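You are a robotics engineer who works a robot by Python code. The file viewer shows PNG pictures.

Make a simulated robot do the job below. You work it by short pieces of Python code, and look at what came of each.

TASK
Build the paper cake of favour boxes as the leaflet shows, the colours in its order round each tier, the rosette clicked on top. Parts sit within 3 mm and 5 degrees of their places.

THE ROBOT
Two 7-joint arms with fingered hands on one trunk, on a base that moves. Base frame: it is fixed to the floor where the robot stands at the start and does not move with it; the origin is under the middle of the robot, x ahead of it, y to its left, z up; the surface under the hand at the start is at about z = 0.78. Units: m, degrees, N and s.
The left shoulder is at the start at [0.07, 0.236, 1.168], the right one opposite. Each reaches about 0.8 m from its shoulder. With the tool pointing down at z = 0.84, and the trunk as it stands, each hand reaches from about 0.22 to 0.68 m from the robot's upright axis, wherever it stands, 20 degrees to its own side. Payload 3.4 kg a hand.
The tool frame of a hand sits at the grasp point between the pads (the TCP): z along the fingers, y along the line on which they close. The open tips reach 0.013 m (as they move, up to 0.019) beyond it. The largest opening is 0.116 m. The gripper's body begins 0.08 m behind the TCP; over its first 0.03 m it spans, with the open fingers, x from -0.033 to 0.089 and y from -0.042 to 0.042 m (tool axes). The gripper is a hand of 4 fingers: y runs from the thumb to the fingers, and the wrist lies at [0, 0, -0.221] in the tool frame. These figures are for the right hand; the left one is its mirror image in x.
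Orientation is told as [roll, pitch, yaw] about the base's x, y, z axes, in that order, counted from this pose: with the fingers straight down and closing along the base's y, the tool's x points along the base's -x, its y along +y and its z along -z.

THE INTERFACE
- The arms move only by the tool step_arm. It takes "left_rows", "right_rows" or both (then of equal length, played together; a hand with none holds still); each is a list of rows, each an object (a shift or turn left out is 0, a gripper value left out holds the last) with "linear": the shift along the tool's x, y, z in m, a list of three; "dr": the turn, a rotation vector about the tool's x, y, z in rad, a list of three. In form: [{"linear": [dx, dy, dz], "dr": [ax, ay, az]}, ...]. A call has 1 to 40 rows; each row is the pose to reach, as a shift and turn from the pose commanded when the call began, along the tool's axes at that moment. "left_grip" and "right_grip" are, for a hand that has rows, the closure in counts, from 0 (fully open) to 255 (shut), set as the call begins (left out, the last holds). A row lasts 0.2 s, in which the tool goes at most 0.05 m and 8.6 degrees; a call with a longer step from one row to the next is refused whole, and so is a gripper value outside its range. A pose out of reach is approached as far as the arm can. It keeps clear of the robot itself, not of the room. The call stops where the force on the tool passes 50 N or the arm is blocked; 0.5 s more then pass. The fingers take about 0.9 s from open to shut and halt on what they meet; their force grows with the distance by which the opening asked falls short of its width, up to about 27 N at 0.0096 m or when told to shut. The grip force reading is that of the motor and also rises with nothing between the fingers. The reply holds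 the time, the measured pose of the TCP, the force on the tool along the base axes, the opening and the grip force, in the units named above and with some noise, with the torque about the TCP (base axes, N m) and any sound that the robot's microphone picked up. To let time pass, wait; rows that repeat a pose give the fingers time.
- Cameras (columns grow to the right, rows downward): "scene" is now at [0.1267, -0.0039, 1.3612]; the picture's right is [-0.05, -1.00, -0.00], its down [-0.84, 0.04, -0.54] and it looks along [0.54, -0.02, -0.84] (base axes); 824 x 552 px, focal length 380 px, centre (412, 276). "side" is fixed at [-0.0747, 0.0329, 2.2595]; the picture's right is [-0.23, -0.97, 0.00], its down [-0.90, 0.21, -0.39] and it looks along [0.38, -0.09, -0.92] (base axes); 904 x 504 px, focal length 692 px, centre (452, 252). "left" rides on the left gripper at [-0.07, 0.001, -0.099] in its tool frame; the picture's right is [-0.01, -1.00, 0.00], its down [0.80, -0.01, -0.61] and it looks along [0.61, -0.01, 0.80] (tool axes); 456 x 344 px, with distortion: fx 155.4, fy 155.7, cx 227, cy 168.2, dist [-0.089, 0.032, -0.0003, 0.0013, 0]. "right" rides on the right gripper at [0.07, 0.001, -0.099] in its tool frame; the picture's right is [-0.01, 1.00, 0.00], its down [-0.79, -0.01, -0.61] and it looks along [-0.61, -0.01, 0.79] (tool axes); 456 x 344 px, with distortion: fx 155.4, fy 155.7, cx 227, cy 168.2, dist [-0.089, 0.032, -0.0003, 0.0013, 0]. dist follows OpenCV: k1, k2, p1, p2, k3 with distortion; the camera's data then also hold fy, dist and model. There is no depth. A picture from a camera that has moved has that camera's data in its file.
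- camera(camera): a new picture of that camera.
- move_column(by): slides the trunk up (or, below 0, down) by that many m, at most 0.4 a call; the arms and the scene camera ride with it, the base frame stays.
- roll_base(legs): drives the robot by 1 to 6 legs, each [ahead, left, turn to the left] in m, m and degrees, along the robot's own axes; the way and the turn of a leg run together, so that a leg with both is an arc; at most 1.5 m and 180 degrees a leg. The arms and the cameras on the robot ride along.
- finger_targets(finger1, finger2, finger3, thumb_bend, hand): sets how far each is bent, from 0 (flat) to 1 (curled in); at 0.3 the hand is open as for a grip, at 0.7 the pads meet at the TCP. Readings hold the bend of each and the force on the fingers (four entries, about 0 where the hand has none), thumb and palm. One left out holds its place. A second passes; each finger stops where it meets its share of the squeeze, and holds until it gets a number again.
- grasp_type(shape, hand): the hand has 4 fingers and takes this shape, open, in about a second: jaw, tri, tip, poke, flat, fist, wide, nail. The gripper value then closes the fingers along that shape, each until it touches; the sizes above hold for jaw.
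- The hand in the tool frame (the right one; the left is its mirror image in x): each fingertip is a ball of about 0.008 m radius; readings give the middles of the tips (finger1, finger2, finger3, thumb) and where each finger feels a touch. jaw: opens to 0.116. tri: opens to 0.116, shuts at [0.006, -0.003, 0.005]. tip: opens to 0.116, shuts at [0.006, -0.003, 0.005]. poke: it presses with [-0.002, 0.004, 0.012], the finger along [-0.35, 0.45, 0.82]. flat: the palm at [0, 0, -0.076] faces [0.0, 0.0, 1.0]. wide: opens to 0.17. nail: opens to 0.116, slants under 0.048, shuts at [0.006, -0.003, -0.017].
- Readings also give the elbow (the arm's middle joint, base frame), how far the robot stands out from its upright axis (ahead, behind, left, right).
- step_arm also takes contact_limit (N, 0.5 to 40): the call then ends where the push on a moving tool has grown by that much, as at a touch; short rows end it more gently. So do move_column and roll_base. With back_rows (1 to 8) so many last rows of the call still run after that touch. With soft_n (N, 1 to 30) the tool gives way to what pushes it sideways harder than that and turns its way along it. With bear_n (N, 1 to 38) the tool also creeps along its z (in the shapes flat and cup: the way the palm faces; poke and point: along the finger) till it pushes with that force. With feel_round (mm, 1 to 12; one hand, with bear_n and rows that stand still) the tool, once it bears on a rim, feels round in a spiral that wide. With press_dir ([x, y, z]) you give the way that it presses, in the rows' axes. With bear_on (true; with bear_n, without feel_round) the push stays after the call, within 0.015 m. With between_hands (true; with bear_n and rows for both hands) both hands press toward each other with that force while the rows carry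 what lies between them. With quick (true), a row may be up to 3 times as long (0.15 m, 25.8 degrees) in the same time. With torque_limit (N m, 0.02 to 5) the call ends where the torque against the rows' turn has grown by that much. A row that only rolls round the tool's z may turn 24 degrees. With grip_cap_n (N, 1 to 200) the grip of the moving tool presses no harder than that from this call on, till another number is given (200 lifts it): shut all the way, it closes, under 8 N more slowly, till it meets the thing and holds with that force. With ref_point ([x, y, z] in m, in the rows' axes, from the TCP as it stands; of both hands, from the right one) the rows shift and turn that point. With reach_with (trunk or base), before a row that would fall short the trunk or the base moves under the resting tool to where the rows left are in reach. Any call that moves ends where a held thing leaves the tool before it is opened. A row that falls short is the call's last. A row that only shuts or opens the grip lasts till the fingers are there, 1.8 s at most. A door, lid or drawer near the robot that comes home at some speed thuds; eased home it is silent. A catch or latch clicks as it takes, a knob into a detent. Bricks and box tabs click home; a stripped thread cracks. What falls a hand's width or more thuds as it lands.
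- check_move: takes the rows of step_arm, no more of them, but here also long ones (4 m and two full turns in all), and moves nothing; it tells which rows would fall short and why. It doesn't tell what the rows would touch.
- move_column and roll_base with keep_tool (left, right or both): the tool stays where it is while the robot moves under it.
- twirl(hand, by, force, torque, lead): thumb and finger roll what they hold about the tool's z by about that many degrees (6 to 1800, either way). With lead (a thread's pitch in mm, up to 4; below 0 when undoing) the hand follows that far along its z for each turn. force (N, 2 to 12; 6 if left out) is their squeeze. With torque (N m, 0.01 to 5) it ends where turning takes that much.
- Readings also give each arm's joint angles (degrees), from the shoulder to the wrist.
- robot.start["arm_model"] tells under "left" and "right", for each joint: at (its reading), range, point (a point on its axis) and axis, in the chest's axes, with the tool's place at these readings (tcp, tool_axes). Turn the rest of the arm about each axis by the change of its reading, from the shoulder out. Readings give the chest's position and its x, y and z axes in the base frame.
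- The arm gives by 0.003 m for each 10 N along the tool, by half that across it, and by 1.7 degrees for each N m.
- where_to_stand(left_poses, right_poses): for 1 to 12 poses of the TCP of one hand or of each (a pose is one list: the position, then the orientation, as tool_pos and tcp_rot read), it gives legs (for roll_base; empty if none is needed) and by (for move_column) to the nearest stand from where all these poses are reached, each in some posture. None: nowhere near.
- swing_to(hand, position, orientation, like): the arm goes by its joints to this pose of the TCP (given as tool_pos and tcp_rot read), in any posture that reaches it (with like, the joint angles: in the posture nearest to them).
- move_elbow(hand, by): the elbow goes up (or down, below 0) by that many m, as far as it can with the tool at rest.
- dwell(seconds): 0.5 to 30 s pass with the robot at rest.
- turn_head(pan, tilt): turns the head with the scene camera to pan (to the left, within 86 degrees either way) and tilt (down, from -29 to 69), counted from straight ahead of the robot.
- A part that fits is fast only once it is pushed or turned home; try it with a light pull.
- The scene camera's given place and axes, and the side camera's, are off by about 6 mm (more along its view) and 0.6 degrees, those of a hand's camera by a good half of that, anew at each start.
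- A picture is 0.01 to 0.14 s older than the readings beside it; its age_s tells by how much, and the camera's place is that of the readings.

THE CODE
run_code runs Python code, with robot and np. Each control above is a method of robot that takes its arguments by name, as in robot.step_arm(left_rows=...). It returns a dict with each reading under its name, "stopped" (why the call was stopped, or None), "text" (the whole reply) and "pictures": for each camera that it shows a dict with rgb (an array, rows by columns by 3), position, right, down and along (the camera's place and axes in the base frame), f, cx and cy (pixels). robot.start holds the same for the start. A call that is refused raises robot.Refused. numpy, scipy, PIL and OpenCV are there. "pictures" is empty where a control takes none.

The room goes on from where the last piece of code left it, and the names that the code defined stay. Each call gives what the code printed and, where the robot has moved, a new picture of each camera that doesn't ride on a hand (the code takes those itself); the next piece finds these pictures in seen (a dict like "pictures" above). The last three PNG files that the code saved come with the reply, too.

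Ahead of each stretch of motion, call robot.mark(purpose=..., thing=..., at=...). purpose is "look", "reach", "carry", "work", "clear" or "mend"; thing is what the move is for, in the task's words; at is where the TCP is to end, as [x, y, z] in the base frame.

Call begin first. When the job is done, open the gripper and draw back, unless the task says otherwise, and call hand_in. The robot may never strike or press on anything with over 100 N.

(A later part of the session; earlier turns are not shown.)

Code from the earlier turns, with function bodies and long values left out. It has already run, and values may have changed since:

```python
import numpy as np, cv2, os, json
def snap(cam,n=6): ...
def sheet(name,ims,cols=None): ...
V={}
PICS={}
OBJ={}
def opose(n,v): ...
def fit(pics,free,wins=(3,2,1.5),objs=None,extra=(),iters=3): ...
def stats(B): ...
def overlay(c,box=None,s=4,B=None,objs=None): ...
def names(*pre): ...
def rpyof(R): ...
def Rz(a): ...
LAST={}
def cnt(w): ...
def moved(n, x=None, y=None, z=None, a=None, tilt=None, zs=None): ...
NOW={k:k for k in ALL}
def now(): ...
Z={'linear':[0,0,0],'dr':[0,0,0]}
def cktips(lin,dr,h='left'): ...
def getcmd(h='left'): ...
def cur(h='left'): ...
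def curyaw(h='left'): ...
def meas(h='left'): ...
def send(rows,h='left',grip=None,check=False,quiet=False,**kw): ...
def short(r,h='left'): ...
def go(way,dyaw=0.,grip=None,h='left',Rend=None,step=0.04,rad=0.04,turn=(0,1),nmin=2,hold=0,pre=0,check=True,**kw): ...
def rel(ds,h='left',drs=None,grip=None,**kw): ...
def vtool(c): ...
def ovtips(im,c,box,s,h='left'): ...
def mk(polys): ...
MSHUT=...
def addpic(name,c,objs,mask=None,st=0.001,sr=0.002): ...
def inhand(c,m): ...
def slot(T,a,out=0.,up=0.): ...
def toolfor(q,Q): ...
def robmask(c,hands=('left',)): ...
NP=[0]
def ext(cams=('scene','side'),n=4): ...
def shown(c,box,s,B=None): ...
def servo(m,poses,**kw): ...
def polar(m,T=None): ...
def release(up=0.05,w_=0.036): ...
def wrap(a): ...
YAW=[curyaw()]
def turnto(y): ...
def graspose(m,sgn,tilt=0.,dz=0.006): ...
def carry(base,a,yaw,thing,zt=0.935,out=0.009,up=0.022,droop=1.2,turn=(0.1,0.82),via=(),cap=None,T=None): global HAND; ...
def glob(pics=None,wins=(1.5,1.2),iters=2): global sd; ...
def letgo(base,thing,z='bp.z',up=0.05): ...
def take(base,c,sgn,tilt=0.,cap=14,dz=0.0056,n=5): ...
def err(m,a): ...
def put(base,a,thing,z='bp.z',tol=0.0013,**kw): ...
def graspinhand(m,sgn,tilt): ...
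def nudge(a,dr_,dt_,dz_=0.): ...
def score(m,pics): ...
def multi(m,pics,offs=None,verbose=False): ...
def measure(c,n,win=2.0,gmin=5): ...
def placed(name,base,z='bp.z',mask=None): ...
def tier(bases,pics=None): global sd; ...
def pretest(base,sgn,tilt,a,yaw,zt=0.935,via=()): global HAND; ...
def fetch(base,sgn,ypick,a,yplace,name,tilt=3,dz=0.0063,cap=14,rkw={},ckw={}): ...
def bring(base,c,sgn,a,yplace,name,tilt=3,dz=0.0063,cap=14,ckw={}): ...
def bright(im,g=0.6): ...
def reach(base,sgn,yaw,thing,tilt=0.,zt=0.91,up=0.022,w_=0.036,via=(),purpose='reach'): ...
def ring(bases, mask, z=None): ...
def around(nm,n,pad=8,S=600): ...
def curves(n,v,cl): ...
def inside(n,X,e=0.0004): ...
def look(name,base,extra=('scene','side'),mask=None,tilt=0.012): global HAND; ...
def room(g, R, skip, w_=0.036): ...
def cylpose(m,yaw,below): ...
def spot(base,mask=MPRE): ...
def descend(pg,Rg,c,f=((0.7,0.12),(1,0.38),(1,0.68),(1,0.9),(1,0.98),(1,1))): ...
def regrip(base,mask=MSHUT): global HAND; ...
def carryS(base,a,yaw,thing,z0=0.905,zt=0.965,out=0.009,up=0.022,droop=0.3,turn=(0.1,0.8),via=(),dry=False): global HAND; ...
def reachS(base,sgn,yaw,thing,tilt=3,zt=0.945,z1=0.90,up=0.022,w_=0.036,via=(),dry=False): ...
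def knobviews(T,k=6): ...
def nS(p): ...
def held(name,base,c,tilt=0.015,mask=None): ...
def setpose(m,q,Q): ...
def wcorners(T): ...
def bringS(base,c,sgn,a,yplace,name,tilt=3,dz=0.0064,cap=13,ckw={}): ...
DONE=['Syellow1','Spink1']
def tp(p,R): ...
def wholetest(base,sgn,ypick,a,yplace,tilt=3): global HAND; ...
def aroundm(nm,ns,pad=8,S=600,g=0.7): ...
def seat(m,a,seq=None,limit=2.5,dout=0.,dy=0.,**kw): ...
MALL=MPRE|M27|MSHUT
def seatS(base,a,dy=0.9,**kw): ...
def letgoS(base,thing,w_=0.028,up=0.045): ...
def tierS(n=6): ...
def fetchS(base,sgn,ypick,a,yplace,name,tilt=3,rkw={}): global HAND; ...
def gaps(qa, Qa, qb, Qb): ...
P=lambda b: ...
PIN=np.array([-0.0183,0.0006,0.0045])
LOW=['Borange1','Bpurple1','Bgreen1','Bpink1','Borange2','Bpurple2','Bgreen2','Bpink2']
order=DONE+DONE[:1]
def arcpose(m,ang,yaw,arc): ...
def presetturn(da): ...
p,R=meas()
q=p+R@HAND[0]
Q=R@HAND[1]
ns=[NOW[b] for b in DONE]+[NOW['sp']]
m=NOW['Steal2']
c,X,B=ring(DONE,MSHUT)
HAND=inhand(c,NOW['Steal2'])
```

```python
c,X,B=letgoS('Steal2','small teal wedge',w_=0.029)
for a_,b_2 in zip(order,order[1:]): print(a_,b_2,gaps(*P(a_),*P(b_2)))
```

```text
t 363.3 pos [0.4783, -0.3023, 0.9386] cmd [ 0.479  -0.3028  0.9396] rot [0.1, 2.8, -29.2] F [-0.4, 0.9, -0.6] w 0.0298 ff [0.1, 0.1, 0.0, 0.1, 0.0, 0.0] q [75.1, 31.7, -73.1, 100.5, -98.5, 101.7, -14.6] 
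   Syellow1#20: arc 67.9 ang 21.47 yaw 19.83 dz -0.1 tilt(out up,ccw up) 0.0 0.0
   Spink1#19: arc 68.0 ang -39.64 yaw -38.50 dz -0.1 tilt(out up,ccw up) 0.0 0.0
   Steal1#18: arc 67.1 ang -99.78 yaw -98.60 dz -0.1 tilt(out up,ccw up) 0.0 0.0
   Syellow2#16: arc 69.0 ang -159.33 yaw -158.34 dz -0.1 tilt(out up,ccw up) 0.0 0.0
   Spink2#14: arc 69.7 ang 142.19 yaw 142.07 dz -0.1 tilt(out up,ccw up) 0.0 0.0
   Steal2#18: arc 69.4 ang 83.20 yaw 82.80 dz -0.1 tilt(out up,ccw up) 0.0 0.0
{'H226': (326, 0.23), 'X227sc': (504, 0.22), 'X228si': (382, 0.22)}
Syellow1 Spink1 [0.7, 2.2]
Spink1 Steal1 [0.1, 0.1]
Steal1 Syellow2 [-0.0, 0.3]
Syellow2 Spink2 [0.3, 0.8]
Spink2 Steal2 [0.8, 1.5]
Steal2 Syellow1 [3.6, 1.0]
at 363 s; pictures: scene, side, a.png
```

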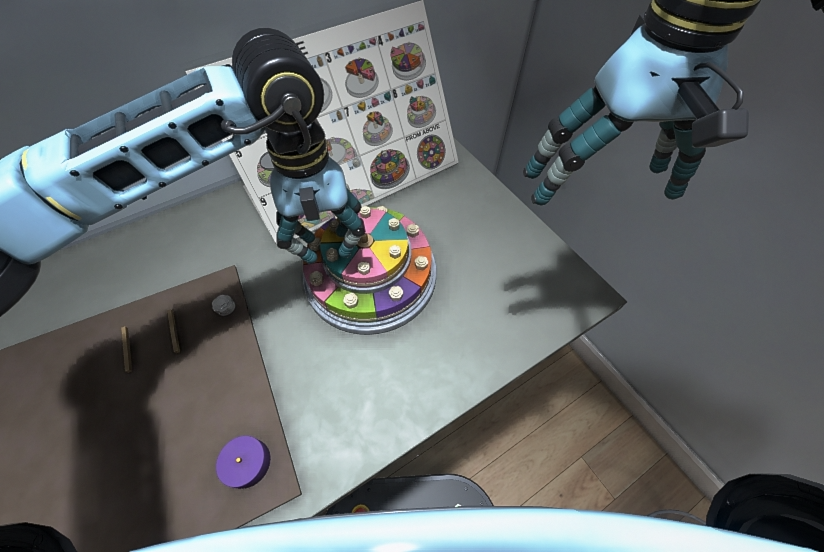

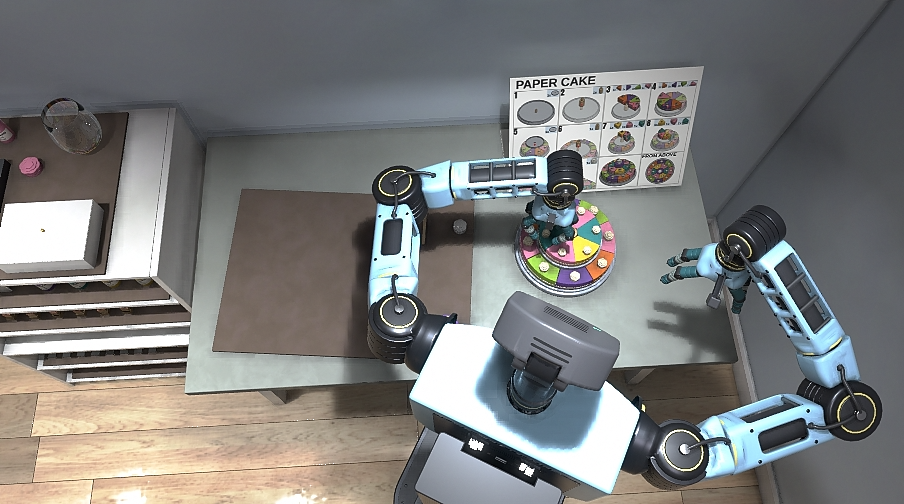

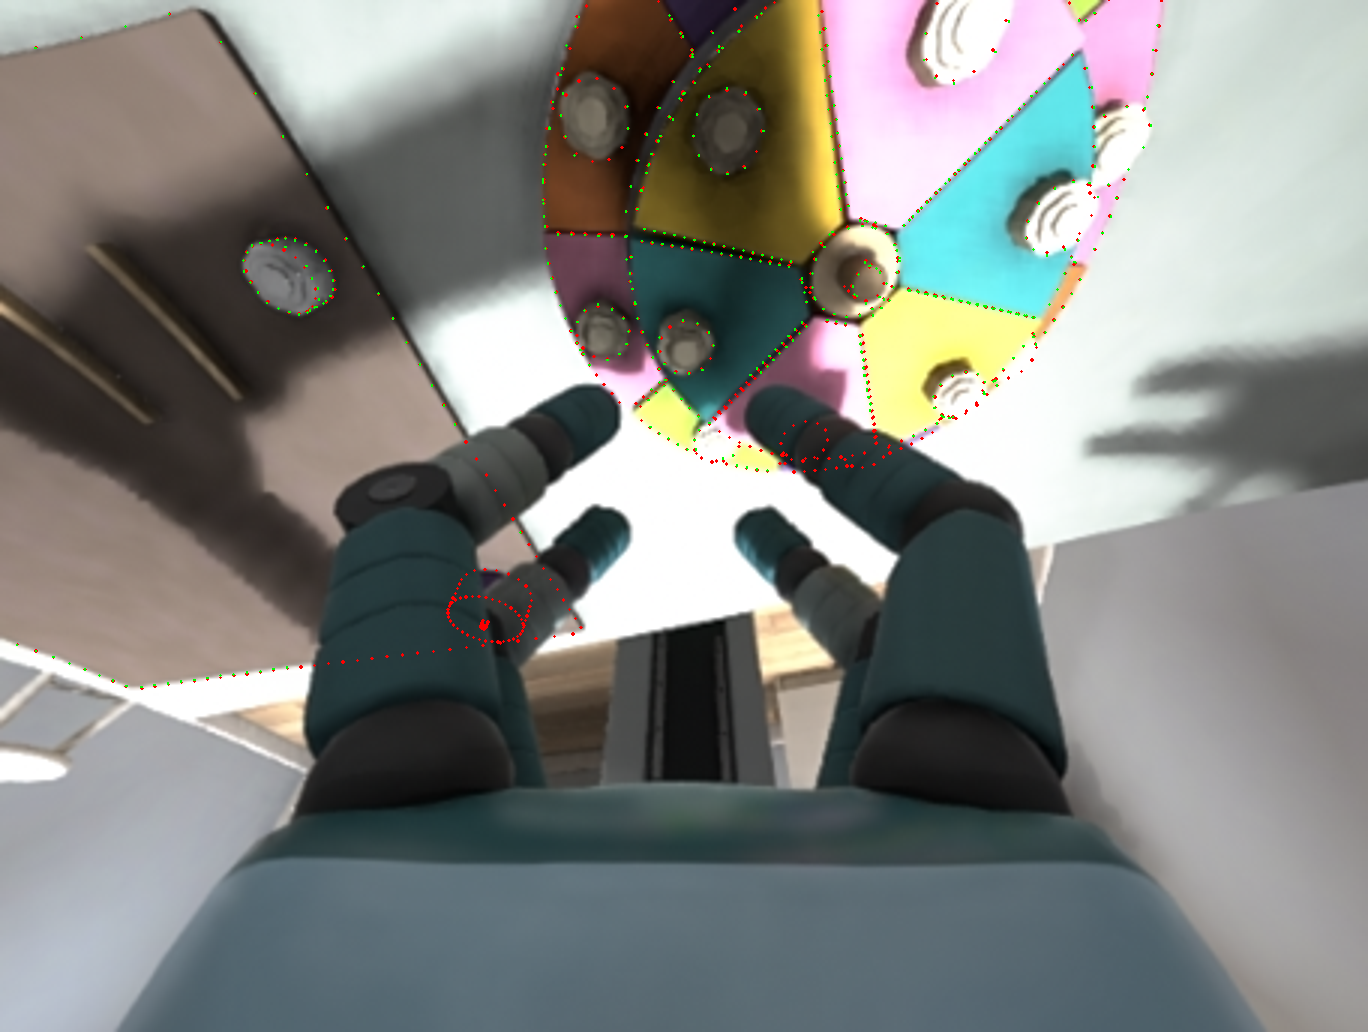

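```python
pics=[c['name']]+X;oth=[moved(NOW['sp']),moved(NOW['colN'])]
for p in pics: PICS[p]['objs']=now()
ms=[NOW[b] for b in DONE]
sd,B=fit(pics,names(*ms,*oth,*pics),wins=(1.5,1.2),iters=2);print(stats(B))
print('sp',opose(oth[0],V)[0],'colN',opose(oth[1],V)[0])
NOM={'Syellow1':21,'Spink1':-39,'Steal1':-99,'Syellow2':-159,'Spink2':141,'Steal2':81,'Borange1':36,'Bpurple2':-9,'Bgreen2':-54,'Bpink2':-99,'Borange2':-144,'Bpurple1':171,'Bgreen1':126,'Bpink1':81}
def report(bases,cen,arc,ph=0.):
    for b in bases:
        m=NOW[b];T=OBJ[m]['typ'];q,Q=opose(m,V);Q0=Rz(NOM[b]+ph);q0=np.array([*cen,q[2]])+Q0[:,0]*(arc-V[T+'.R']+V[T+'.rk'])
        C=wcorners(T)[4:];mid=np.array([(V[T+'.R']*0.66)-V[T+'.rk'],0,0]);apex=np.array([-V[T+'.rk'],0,0])
        e=lambda v:Q0.T@(q+Q@v-q0-Q0@v)*1000
        print(f"{b:9s} centroid {e(mid)[:2].round(1)} |{np.linalg.norm(e(mid)):.1f}| knob {np.linalg.norm(e(np.zeros(3))):.1f} apex {np.linalg.norm(e(apex)):.1f} worst corner {max(np.linalg.norm(e(v)) for v in C):.1f} yaw {wrap(np.degrees(V[m+'.a'])-NOM[b]-ph):.1f}")
cen=opose(oth[0],V)[0][:2];print('about the small plate');report(DONE,cen,0.0684,0.2)
cb=[V['bp.x'],V['bp.y']];print('about the big plate');report(DONE,cb,0.0684,0.2);report(LOW,cb,0.1061,0.2)
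```

```text
{'H226': (334, 0.2), 'X227sc': (506, 0.19), 'X228si': (382, 0.19)}
sp [ 0.4879 -0.3674  0.8309] colN [ 0.488  -0.3674  0.8431]
about the small plate
Syellow1  centroid [-0.3  0.4] |0.5| knob 0.3 apex 1.5 worst corner 1.3 yaw -1.4
Spink1    centroid [-0.2 -0.6] |0.6| knob 0.6 apex 0.9 worst corner 0.8 yaw 0.3
Steal1    centroid [-1.4 -0.7] |1.6| knob 1.6 apex 1.7 worst corner 1.7 yaw 0.2
Syellow2  centroid [ 0.2 -0.6] |0.6| knob 0.6 apex 1.0 worst corner 0.9 yaw 0.5
Spink2    centroid [1.1 0.6] |1.2| knob 1.3 apex 1.1 worst corner 1.7 yaw 0.8
Steal2    centroid [1.  1.5] |1.8| knob 2.0 apex 1.1 worst corner 2.7 yaw 1.5
about the big plate
Syellow1  centroid [-0.1  1.5] |1.5| knob 1.2 apex 2.5 worst corner 2.2 yaw -1.4
Spink1    centroid [-1. -0.] |1.0| knob 1.0 apex 1.0 worst corner 1.2 yaw 0.3
Steal1    centroid [-2.4 -1.1] |2.6| knob 2.6 apex 2.7 worst corner 2.7 yaw 0.2
Syellow2  centroid [ 0.1 -1.6] |1.6| knob 1.5 apex 2.0 worst corner 1.9 yaw 0.5
Spink2    centroid [ 1.9 -0.1] |1.9| knob 1.9 apex 2.0 worst corner 2.3 yaw 0.8
Steal2    centroid [2.  1.9] |2.7| knob 2.9 apex 2.1 worst corner 3.6 yaw 1.5
Borange1  centroid [-0.   0.6] |0.6| knob 0.6 apex 0.6 worst corner 0.6 yaw -0.0
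Bpurple1  centroid [0.4 1.3] |1.3| knob 1.4 apex 1.0 worst corner 1.5 yaw 0.3
Bgreen1   centroid [ 0.3 -0.2] |0.4| knob 0.3 apex 0.5 worst corner 0.5 yaw 0.2
Bpink1    centroid [ 1.  -0.6] |1.1| knob 1.3 apex 1.0 worst corner 1.7 yaw -0.7
Borange2  centroid [0.4 0.2] |0.4| knob 0.7 apex 1.5 worst corner 1.5 yaw 1.3
Bpurple2  centroid [0.1 1.2] |1.2| knob 1.2 apex 1.2 worst corner 1.2 yaw -0.0
Bgreen2   centroid [ 0.4 -1. ] |1.1| knob 1.2 apex 0.6 worst corner 1.4 yaw -0.5
Bpink2    centroid [-1.2 -0.3] |1.2| knob 1.2 apex 1.6 worst corner 1.6 yaw 0.5
at 363 s; pictures: none, as the robot has not moved
```

```python
DF=116/90;m=NOW['Steal1'];pg,Rg=graspose(m,DF,3,0.0069);print(room(pg+Rg@PIN,Rg,[m],0.031),pg,rpyof(Rg));p0=cur()[0]
robot.mark(purpose='mend',thing='small teal wedge',at=[float(x) for x in pg])
y=float(rpyof(Rg)[2]);YAW[0]=curyaw()
r=go([[pg[0],pg[1],0.938],pg+[0,0,0.02]],dyaw=turnto(y),Rend=Rg,rad=0.015,step=0.03,turn=(0,0.8),grip=cnt(0.031));YAW[0]=y
m,c,B=spot('Steal1',MALL);print(polar(m));overlay(c,None,3,B).save('a.png')
```

```text
0.006 [ 0.462  -0.4262  0.8946] [ 0.      3.     17.4454]
t 365.7 pos [0.4618, -0.4265, 0.9145] cmd [ 0.462  -0.4262  0.9146] rot [0.1, 3.1, 17.2] F [-0.3, -0.9, 0.6] w 0.0314 ff [0.0, 0.1, 0.0, 0.0, 0.1, 0.0] q [76.4, 6.6, -75.0, 68.5, -104.9, 95.8, 24.8] 
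{'H229': (287, 0.3)} points on it 46 moved by [0.1, 0.1, 6.7] tool-cmd [-0.1882 -0.886   0.0347]
Steal1#19: arc 66.8 ang -99.38 yaw -98.17 dz -0.1 tilt(out up,ccw up) 0.0 0.0
at 366 s; pictures: scene, side, a.png
```

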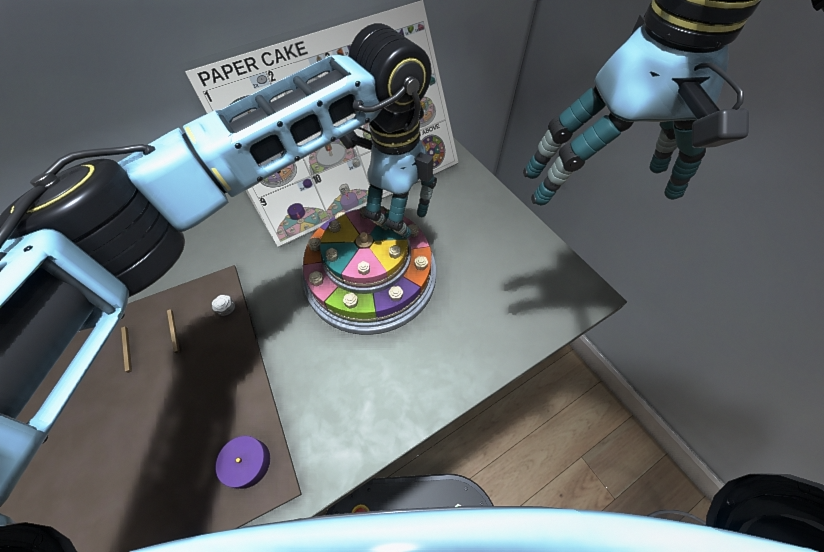

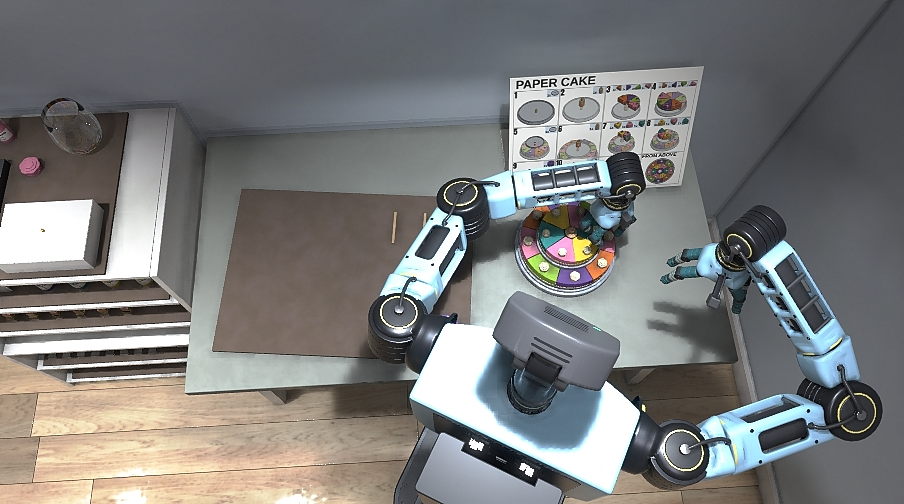

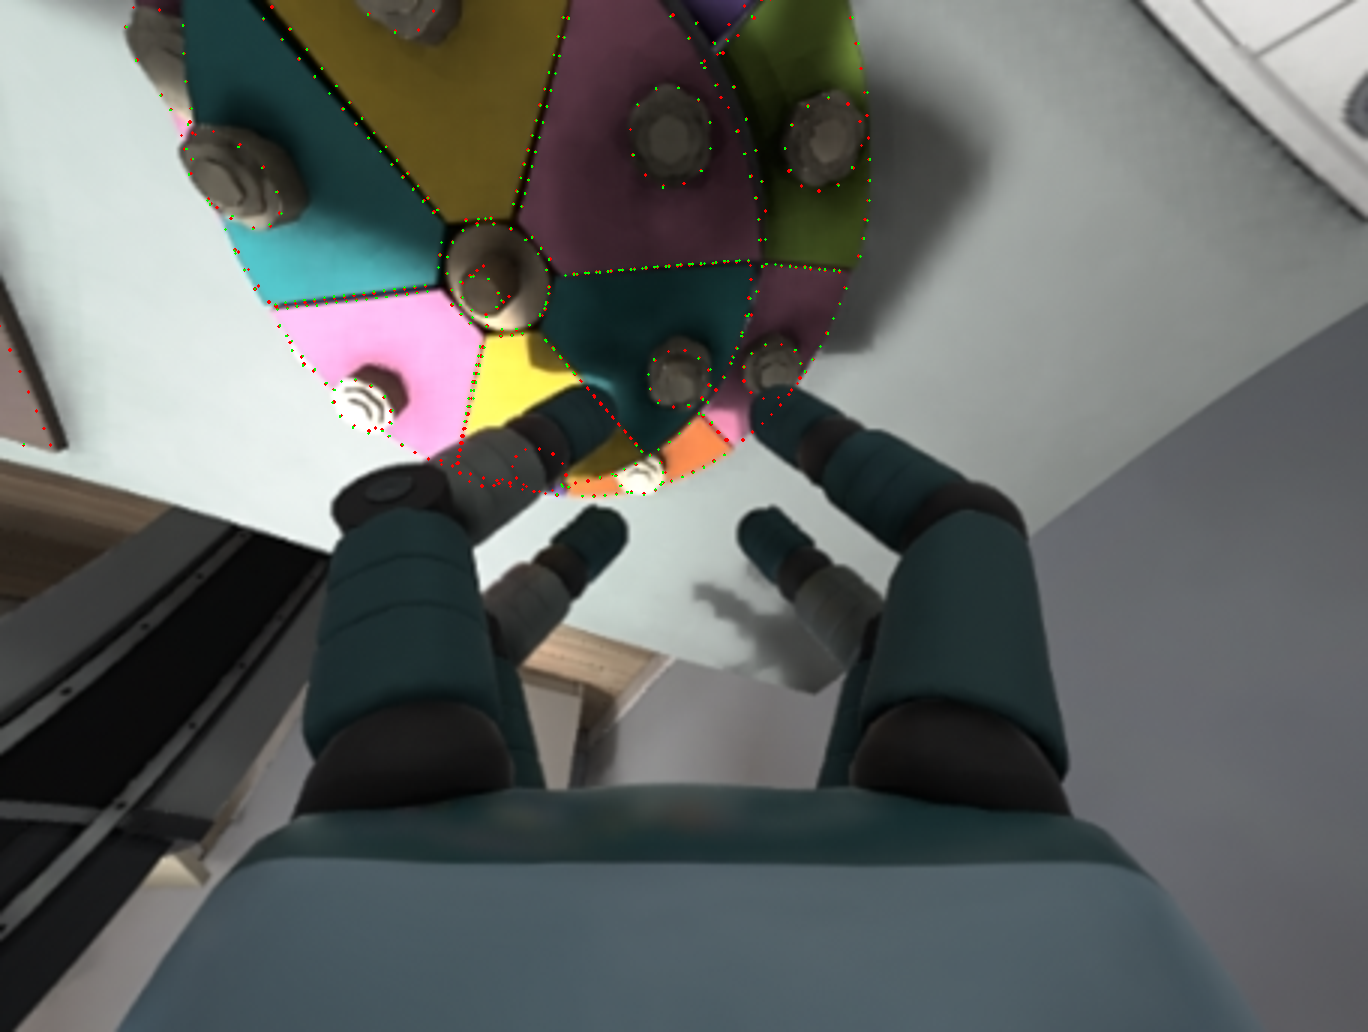

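```python
pg,Rg=graspose(m,DF,3,0.0069)
r=descend(pg,Rg,c,f=((0.7,0.15),(1,0.45),(1,0.78),(1,0.95),(1,1)))
m,c,B=spot('Steal1',MALL);pg,Rg=graspose(m,DF,3,0.0066);d=Rg.T@(pg-vtool(c)[0]);print('left over (tool axes)',d*1000,polar(m))
if abs(d[0])<0.0008 and abs(d[2])<0.001:
    r=send([Z]*5,grip=255,grip_cap_n=9);print(LAST['touch'],LAST['left_finger_force'])
    c,X,B=ring(DONE,MSHUT);print(stats(B));HAND=inhand(c,NOW['Steal1']);print(HAND[0],rpyof(HAND[1]))
overlay(c,(60,0,310,170),7,B).save('a.png')
```

```text
t 367.0 pos [0.4621, -0.426, 0.8948] cmd [ 0.4624 -0.4253  0.8946] rot [0.0, 3.0, 17.6] F [-0.3, -1.1, -0.2] w 0.0314 ff [0.1, 0.0, 0.0, 0.0, 0.0, 0.0] q [74.7, 6.7, -76.2, 68.0, -106.0, 93.8, 24.7] 
{'H230': (246, 0.33)} points on it 42 moved by [-0.1, 0.0, -5.1] tool-cmd [ 0.0142 -1.2095 -0.0826]
left over (tool axes) [0.1508 0.4984 0.1909] Steal1#20: arc 66.8 ang -99.46 yaw -98.46 dz -0.1 tilt(out up,ccw up) 0.0 0.0
t 369.3 pos [0.462, -0.4259, 0.8948] cmd [ 0.4624 -0.4253  0.8946] rot [0.0, 3.0, 17.6] F [0.2, -0.1, -0.6] w 0.0095 ff [4.6, 0.0, 0.0, 0.1, 4.6, 0.0] q [74.7, 6.7, -76.2, 68.0, -106.0, 93.8, 24.7] 
[[-0.0166, 0.0078, 0.0053], None, None, [-0.0182, -0.009, 0.004]] 5.0
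   Syellow1#21: arc 67.9 ang 21.48 yaw 19.71 dz -0.1 tilt(out up,ccw up) 0.0 0.0
   Spink1#20: arc 68.1 ang -39.27 yaw -38.42 dz -0.1 tilt(out up,ccw up) 0.0 0.0
   Steal1#21: arc 68.0 ang -100.30 yaw -98.63 dz -0.1 tilt(out up,ccw up) 0.0 0.0
   Syellow2#17: arc 68.8 ang -159.14 yaw -158.98 dz -0.1 tilt(out up,ccw up) 0.0 0.0
   Spink2#15: arc 69.4 ang 142.14 yaw 142.32 dz -0.1 tilt(out up,ccw up) 0.0 0.0
   Steal2#19: arc 69.3 ang 83.60 yaw 83.38 dz -0.1 tilt(out up,ccw up) 0.0 0.0
{'H231': (244, 0.23), 'X232sc': (526, 0.23), 'X233si': (393, 0.24)}
[-0.0192  0.0001  0.0505] [ -2.7017   1.1935 116.3533]
at 369 s; pictures: scene, side, a.png
```

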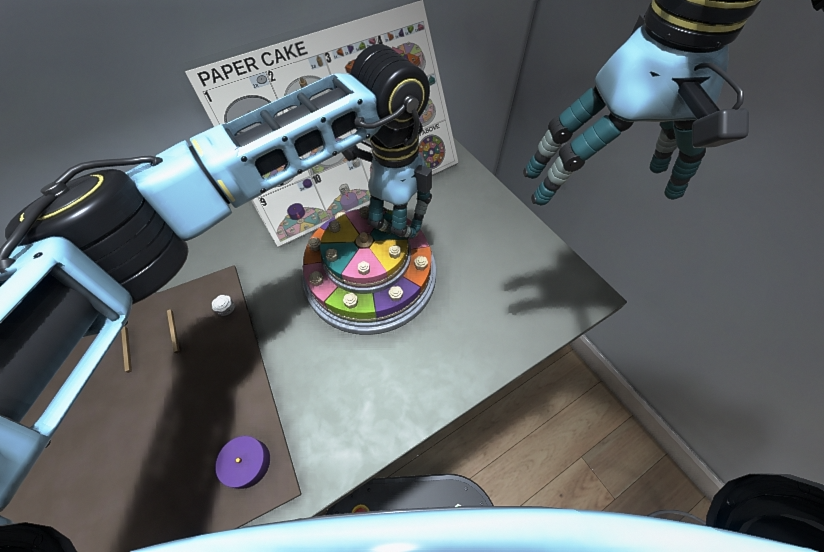

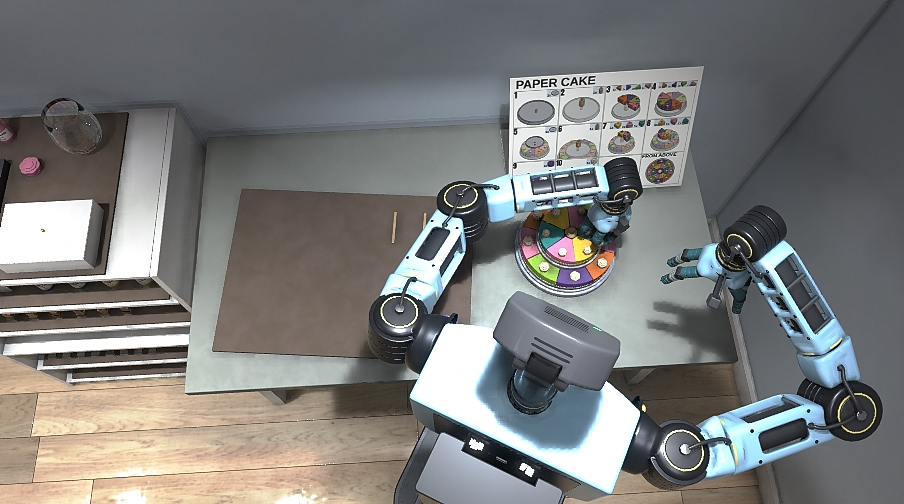

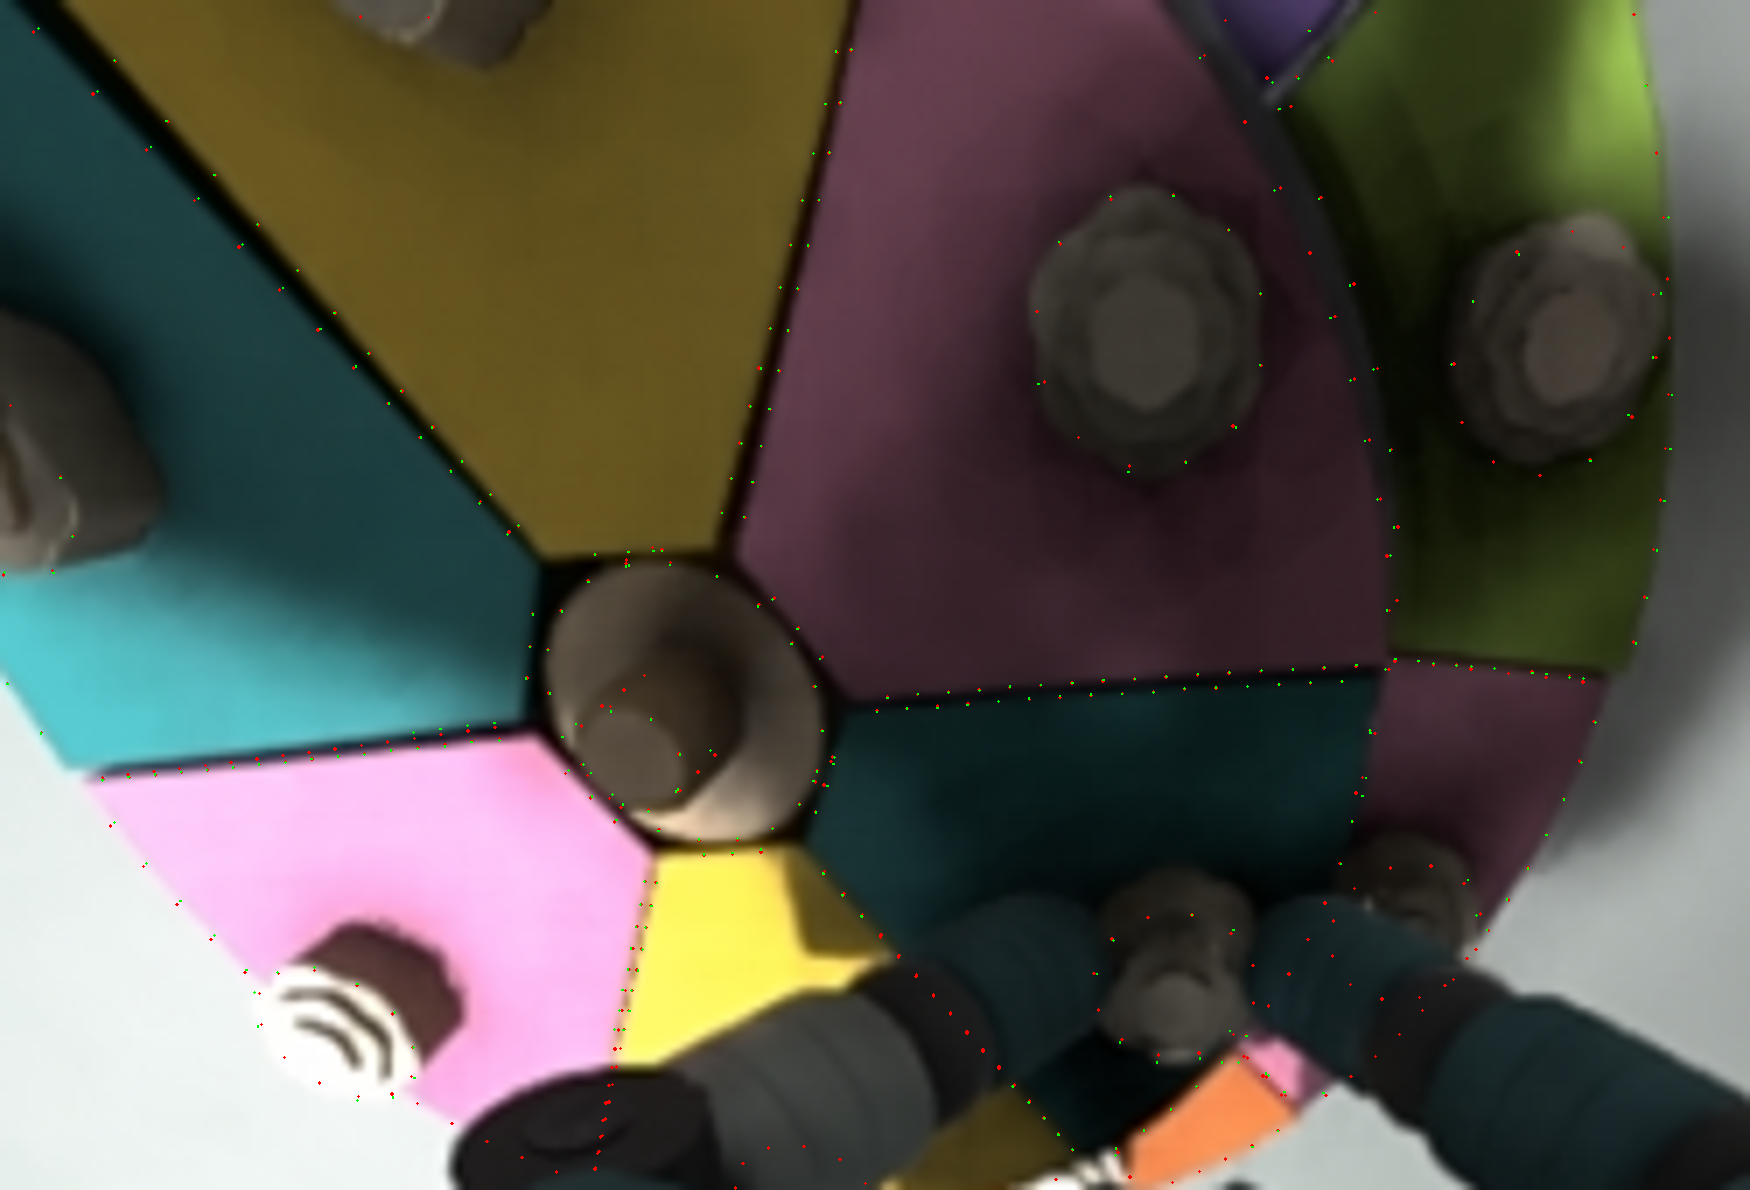

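```python
def refit(mask):
    NP[0]+=1;nm=f'H{NP[0]}';c=snap('left',8);ms=[moved(NOW[b]) for b in DONE];oth=[moved(NOW['sp']),moved(NOW['colN'])];addpic(nm,c,now(),mask=mask);X=ext(n=6);pics=[nm]+X
    fit(pics,names(*pics),wins=(3,2,1.5),objs=[o for o in now() if o not in ms+oth],iters=2)
    for m in ms: fit(pics,names(m),wins=(3,),objs=[m],iters=2);multi(m,pics)
    fit(pics,names(*oth),wins=(2,1.5),objs=oth,iters=2)
    sd,B=fit(pics,names(*ms,*oth,*pics),wins=(1.5,1.2),iters=2);print(stats(B))
    print('sp-bp',(opose(oth[0],V)[0][:2]-cb)*1000,'colN-bp',(opose(oth[1],V)[0][:2]-cb)*1000)
    for m in ms: print('  ',polar(m))
    report(DONE,cb,0.0684,0.2);return c,X,B
d=np.array([0.0005,-0.0030,0])
r=rel([d*f for f in(0.3,0.55,0.8,1.0)],contact_limit=2)
q=opose(NOW['Steal1'],V)[0]+d;moved(NOW['Steal1'],q[0],q[1])
c,X,B=refit(MSHUT);HAND=inhand(c,NOW['Steal1']);print(HAND[0],rpyof(HAND[1]))
overlay(c,(60,0,310,170),7,B).save('a.png')
```

```text
t 370.6 pos [0.4628, -0.4283, 0.8941] cmd [ 0.4629 -0.4283  0.8946] rot [0.1, 3.0, 17.6] F [0.9, 0.6, -0.1] w 0.0091 ff [7.6, 0.1, 0.1, 0.0, 6.8, 0.0] q [74.9, 6.0, -76.2, 66.7, -106.0, 93.7, 24.3] 
{'H234': (237, 0.21), 'X235sc': (524, 0.22), 'X236si': (393, 0.2)}
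sp-bp [-0.2905  0.6195] colN-bp [-0.2982  0.2494]
   Syellow1#22: arc 67.7 ang 21.69 yaw 20.11 dz -0.1 tilt(out up,ccw up) 0.0 0.0
   Spink1#21: arc 68.2 ang -39.14 yaw -37.96 dz -0.1 tilt(out up,ccw up) 0.0 0.0
   Steal1#23: arc 68.9 ang -99.87 yaw -98.11 dz -0.1 tilt(out up,ccw up) 0.0 0.0
   Syellow2#18: arc 68.9 ang -158.34 yaw -158.27 dz -0.1 tilt(out up,ccw up) 0.0 0.0
   Spink2#16: arc 69.4 ang 142.94 yaw 142.82 dz -0.1 tilt(out up,ccw up) 0.0 0.0
   Steal2#20: arc 69.0 ang 84.14 yaw 83.68 dz -0.1 tilt(out up,ccw up) 0.0 0.0
Syellow1  centroid [-0.7  1.3] |1.5| knob 1.4 apex 2.3 worst corner 2.1 yaw -1.1
Spink1    centroid [-0.8 -0.2] |0.8| knob 0.8 apex 1.1 worst corner 1.3 yaw 0.8
Steal1    centroid [-0.1 -1.5] |1.5| knob 1.4 apex 2.1 worst corner 1.9 yaw 0.7
Syellow2  centroid [ 0.5 -0.3] |0.6| knob 0.6 apex 0.9 worst corner 0.9 yaw 0.5
Spink2    centroid [1.6 1.1] |1.9| knob 2.1 apex 1.6 worst corner 3.0 yaw 1.6
Steal2    centroid [1.1 2.8] |3.0| knob 3.4 apex 1.4 worst corner 4.3 yaw 2.5
[-0.0194  0.0015  0.0497] [ -2.8218   1.0381 115.8485]
at 371 s; pictures: scene, side, a.png
```

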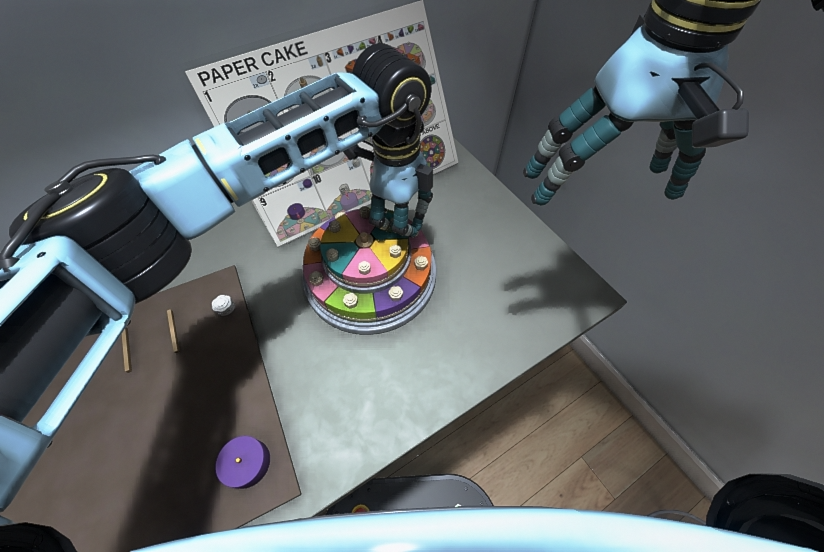

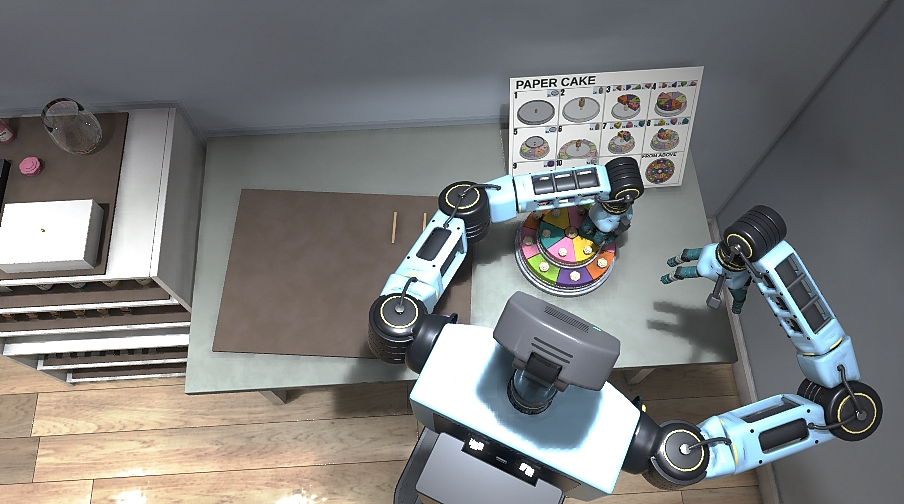

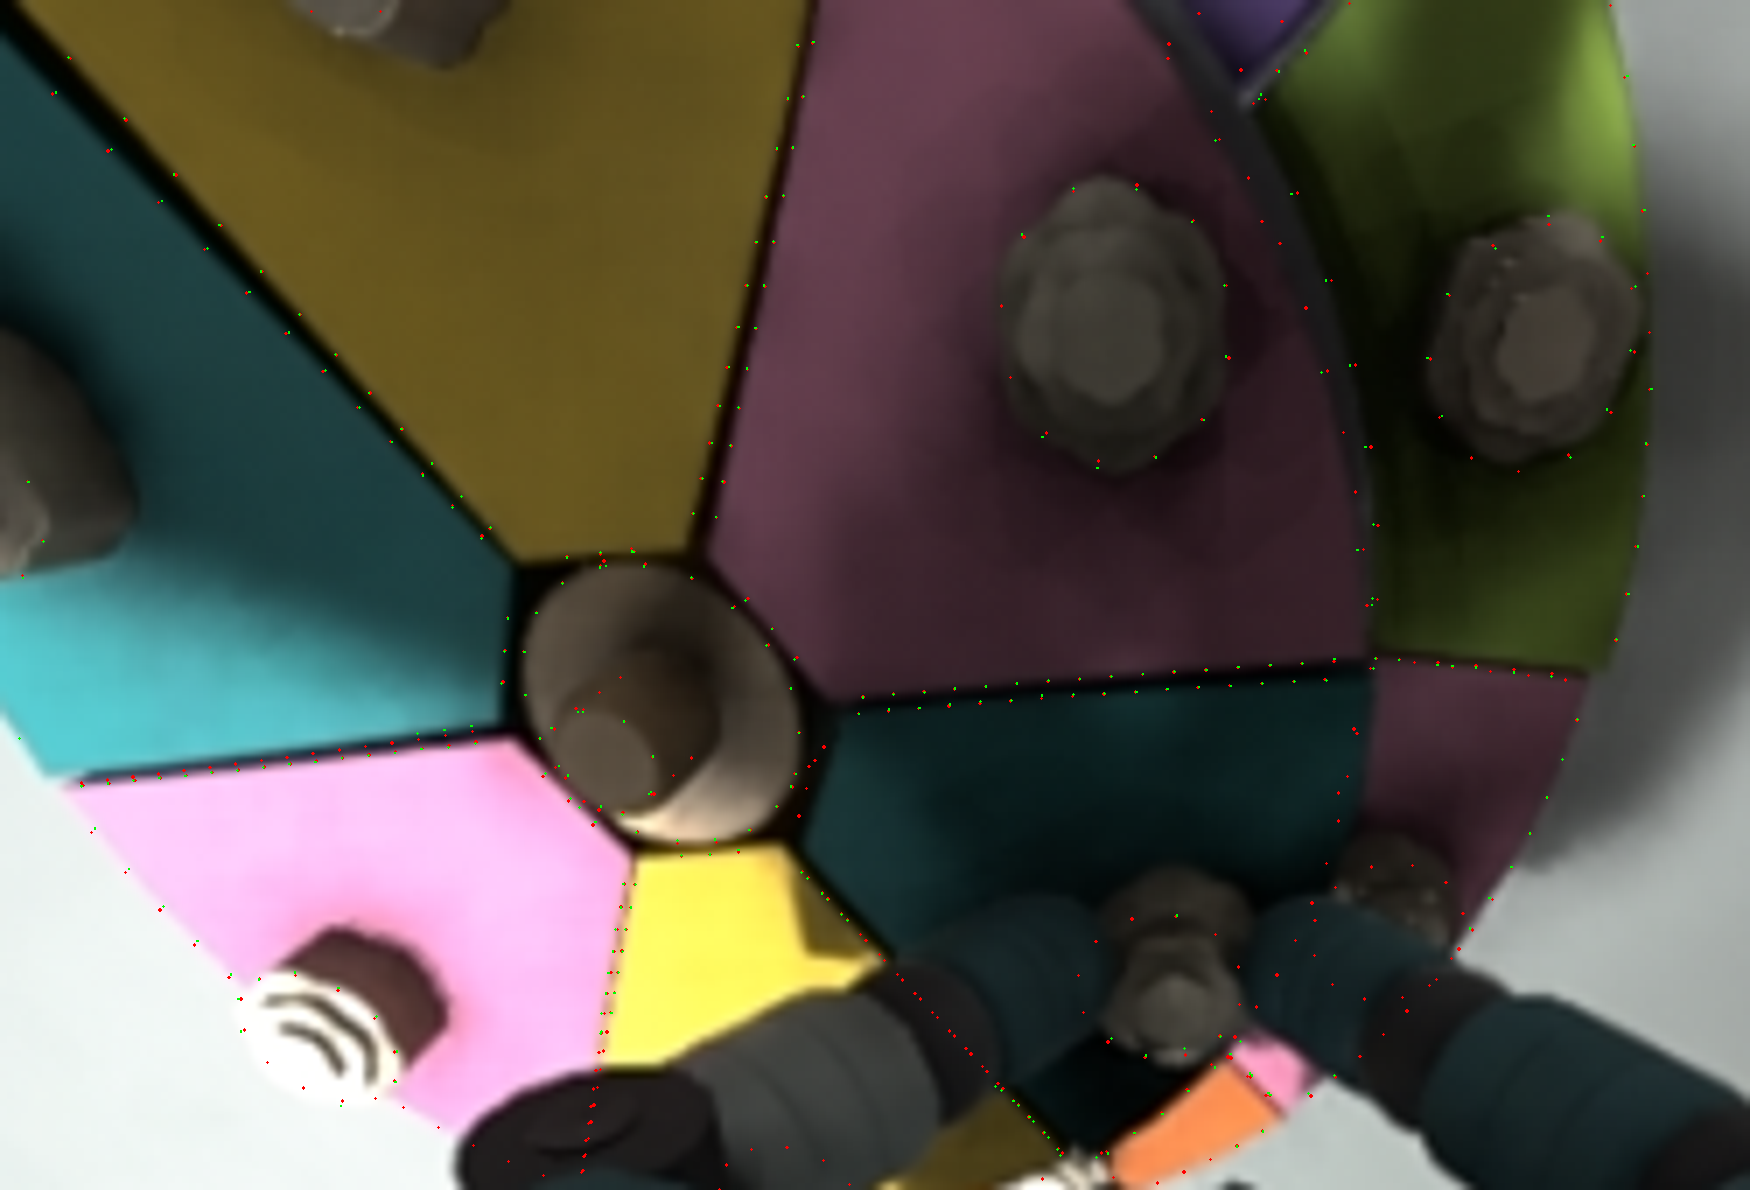

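```python
H1=inhand(PICS['H231'],'Steal1#21');p,R=vtool(c);q=p+R@H1[0];Q=R@H1[1];m=NOW['Steal1']
V[m+'.x'],V[m+'.y']=q[:2];V[m+'.a']=np.arctan2(Q[1,0],Q[0,0]);print(polar(m))
pics=[c['name']]+X
sd,B1=fit(pics,names(m),wins=(1.5,1.2),objs=[m],iters=2);print(polar(m),inhand(c,m)[0]);report(['Steal1'],cb,0.0684,0.2)
for a_,b_2 in zip(order,order[1:]): print(a_,b_2,gaps(*P(a_),*P(b_2)))
box=(150,60,290,175)
sheet('a.png',[bright(overlay(PICS['H231'],box,7,objs=['Steal1#21']),0.45),bright(overlay(c,box,7,B1,objs=[m]),0.45)])
```

```text
Steal1#23: arc 70.2 ang -99.42 yaw -98.62 dz -0.1 tilt(out up,ccw up) 0.0 0.0
Steal1#23: arc 70.0 ang -99.20 yaw -99.02 dz -0.1 tilt(out up,ccw up) 0.0 0.0 [-0.0195  0.0002  0.0497]
Steal1    centroid [ 1.1 -0.7] |1.3| knob 1.3 apex 1.2 worst corner 1.4 yaw -0.2
Syellow1 Spink1 [0.3, 2.1]
Spink1 Steal1 [2.0, 1.1]
Steal1 Syellow2 [0.9, 1.6]
Syellow2 Spink2 [0.0, 1.1]
Spink2 Steal2 [0.2, 1.1]
Steal2 Syellow1 [4.1, 0.9]
at 371 s; pictures: a.png
```

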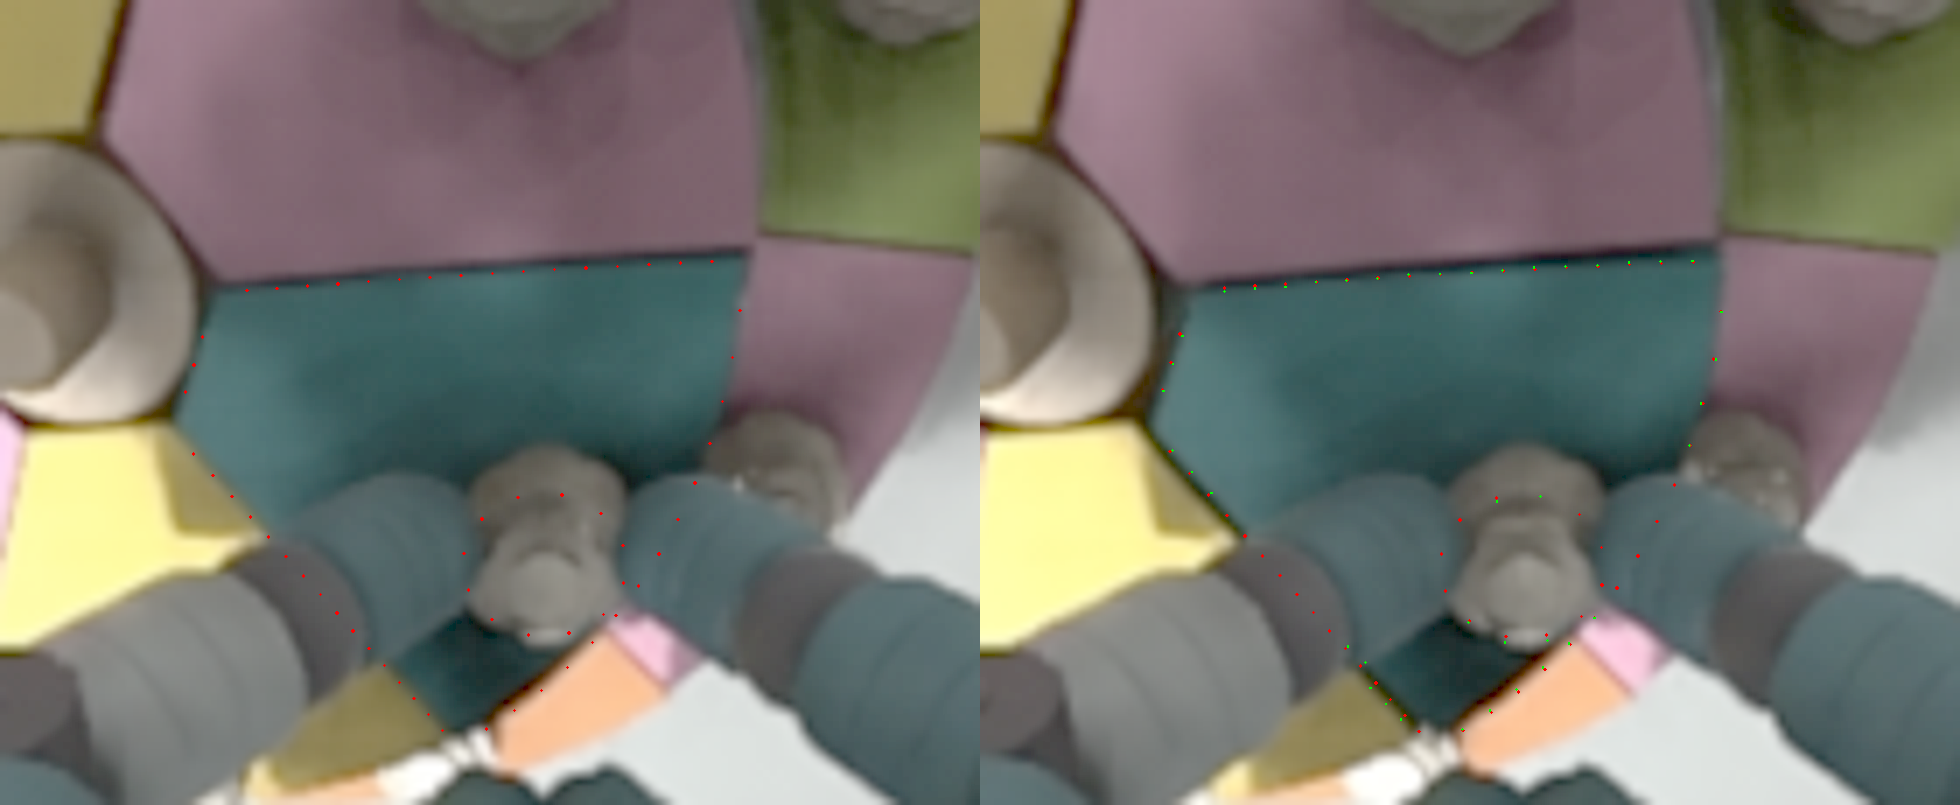

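```python
d=Rz(-99)@np.array([-0.0008,0.0003,0])
r=rel([d,d])
q=opose(NOW['Steal1'],V)[0]+d;moved(NOW['Steal1'],q[0],q[1])
p=cur()[0];robot.mark(purpose='clear',thing='small teal wedge',at=[float(p[0]),float(p[1]),float(p[2]+0.042)])
r=release(0.042,0.031)
c,X,B=refit(MALL)
for a_,b_2 in zip(order,order[1:]): print(a_,b_2,gaps(*P(a_),*P(b_2)))
overlay(c,(80,0,330,170),7,B).save('a.png')
```

```text
t 371.3 pos [0.4622, -0.4276, 0.8944] cmd [ 0.4633 -0.4276  0.8946] rot [0.0, 3.0, 17.6] F [-0.3, -0.7, -0.2] w 0.0088 ff [8.0, 0.1, 0.0, 0.0, 7.9, 0.1] q [74.9, 6.2, -76.2, 66.9, -105.9, 93.7, 24.2] 
t 373.9 pos [0.4624, -0.4278, 0.9361] cmd [ 0.4633 -0.4276  0.9366] rot [0.0, 3.0, 17.6] F [-0.1, -0.5, 0.8] w 0.0304 ff [0.0, 0.1, 0.0, 0.0, 0.1, 0.0] q [78.6, 6.3, -74.0, 68.1, -103.5, 97.8, 25.2] 
{'H237': (300, 0.24), 'X238sc': (571, 0.21), 'X239si': (469, 0.24)}
sp-bp [-0.2119  0.7981] colN-bp [-0.2322  0.7144]
   Syellow1#23: arc 68.0 ang 22.20 yaw 20.57 dz -0.1 tilt(out up,ccw up) 0.0 0.0
   Spink1#22: arc 68.2 ang -38.79 yaw -37.60 dz -0.1 tilt(out up,ccw up) 0.0 0.0
   Steal1#25: arc 66.9 ang -98.86 yaw -97.93 dz -0.1 tilt(out up,ccw up) 0.0 0.0
   Syellow2#19: arc 68.9 ang -158.55 yaw -158.40 dz -0.1 tilt(out up,ccw up) 0.0 0.0
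   Spink2#17: arc 69.5 ang 143.06 yaw 143.00 dz -0.1 tilt(out up,ccw up) 0.0 0.0
   Steal2#21: arc 69.7 ang 83.73 yaw 83.40 dz -0.1 tilt(out up,ccw up) 0.0 0.0
Syellow1  centroid [-0.3  1.9] |1.9| knob 1.8 apex 2.4 worst corner 2.3 yaw -0.6
Spink1    centroid [-0.8  0.3] |0.9| knob 1.0 apex 1.0 worst corner 1.7 yaw 1.2
Steal1    centroid [-2.2 -0.5] |2.3| knob 2.3 apex 2.5 worst corner 2.8 yaw 0.9
Syellow2  centroid [ 0.4 -0.6] |0.8| knob 0.7 apex 1.0 worst corner 1.0 yaw 0.4
Spink2    centroid [1.7 1. ] |2.0| knob 2.2 apex 1.8 worst corner 3.2 yaw 1.8
Steal2    centroid [2.  2.5] |3.2| knob 3.5 apex 2.2 worst corner 4.5 yaw 2.2
Syellow1 Spink1 [0.7, 2.4]
Spink1 Steal1 [0.1, -0.1]
Steal1 Syellow2 [0.2, -0.1]
Syellow2 Spink2 [-0.3, 1.0]
Spink2 Steal2 [1.3, 1.7]
Steal2 Syellow1 [3.5, 1.1]
at 374 s; pictures: scene, side, a.png
```

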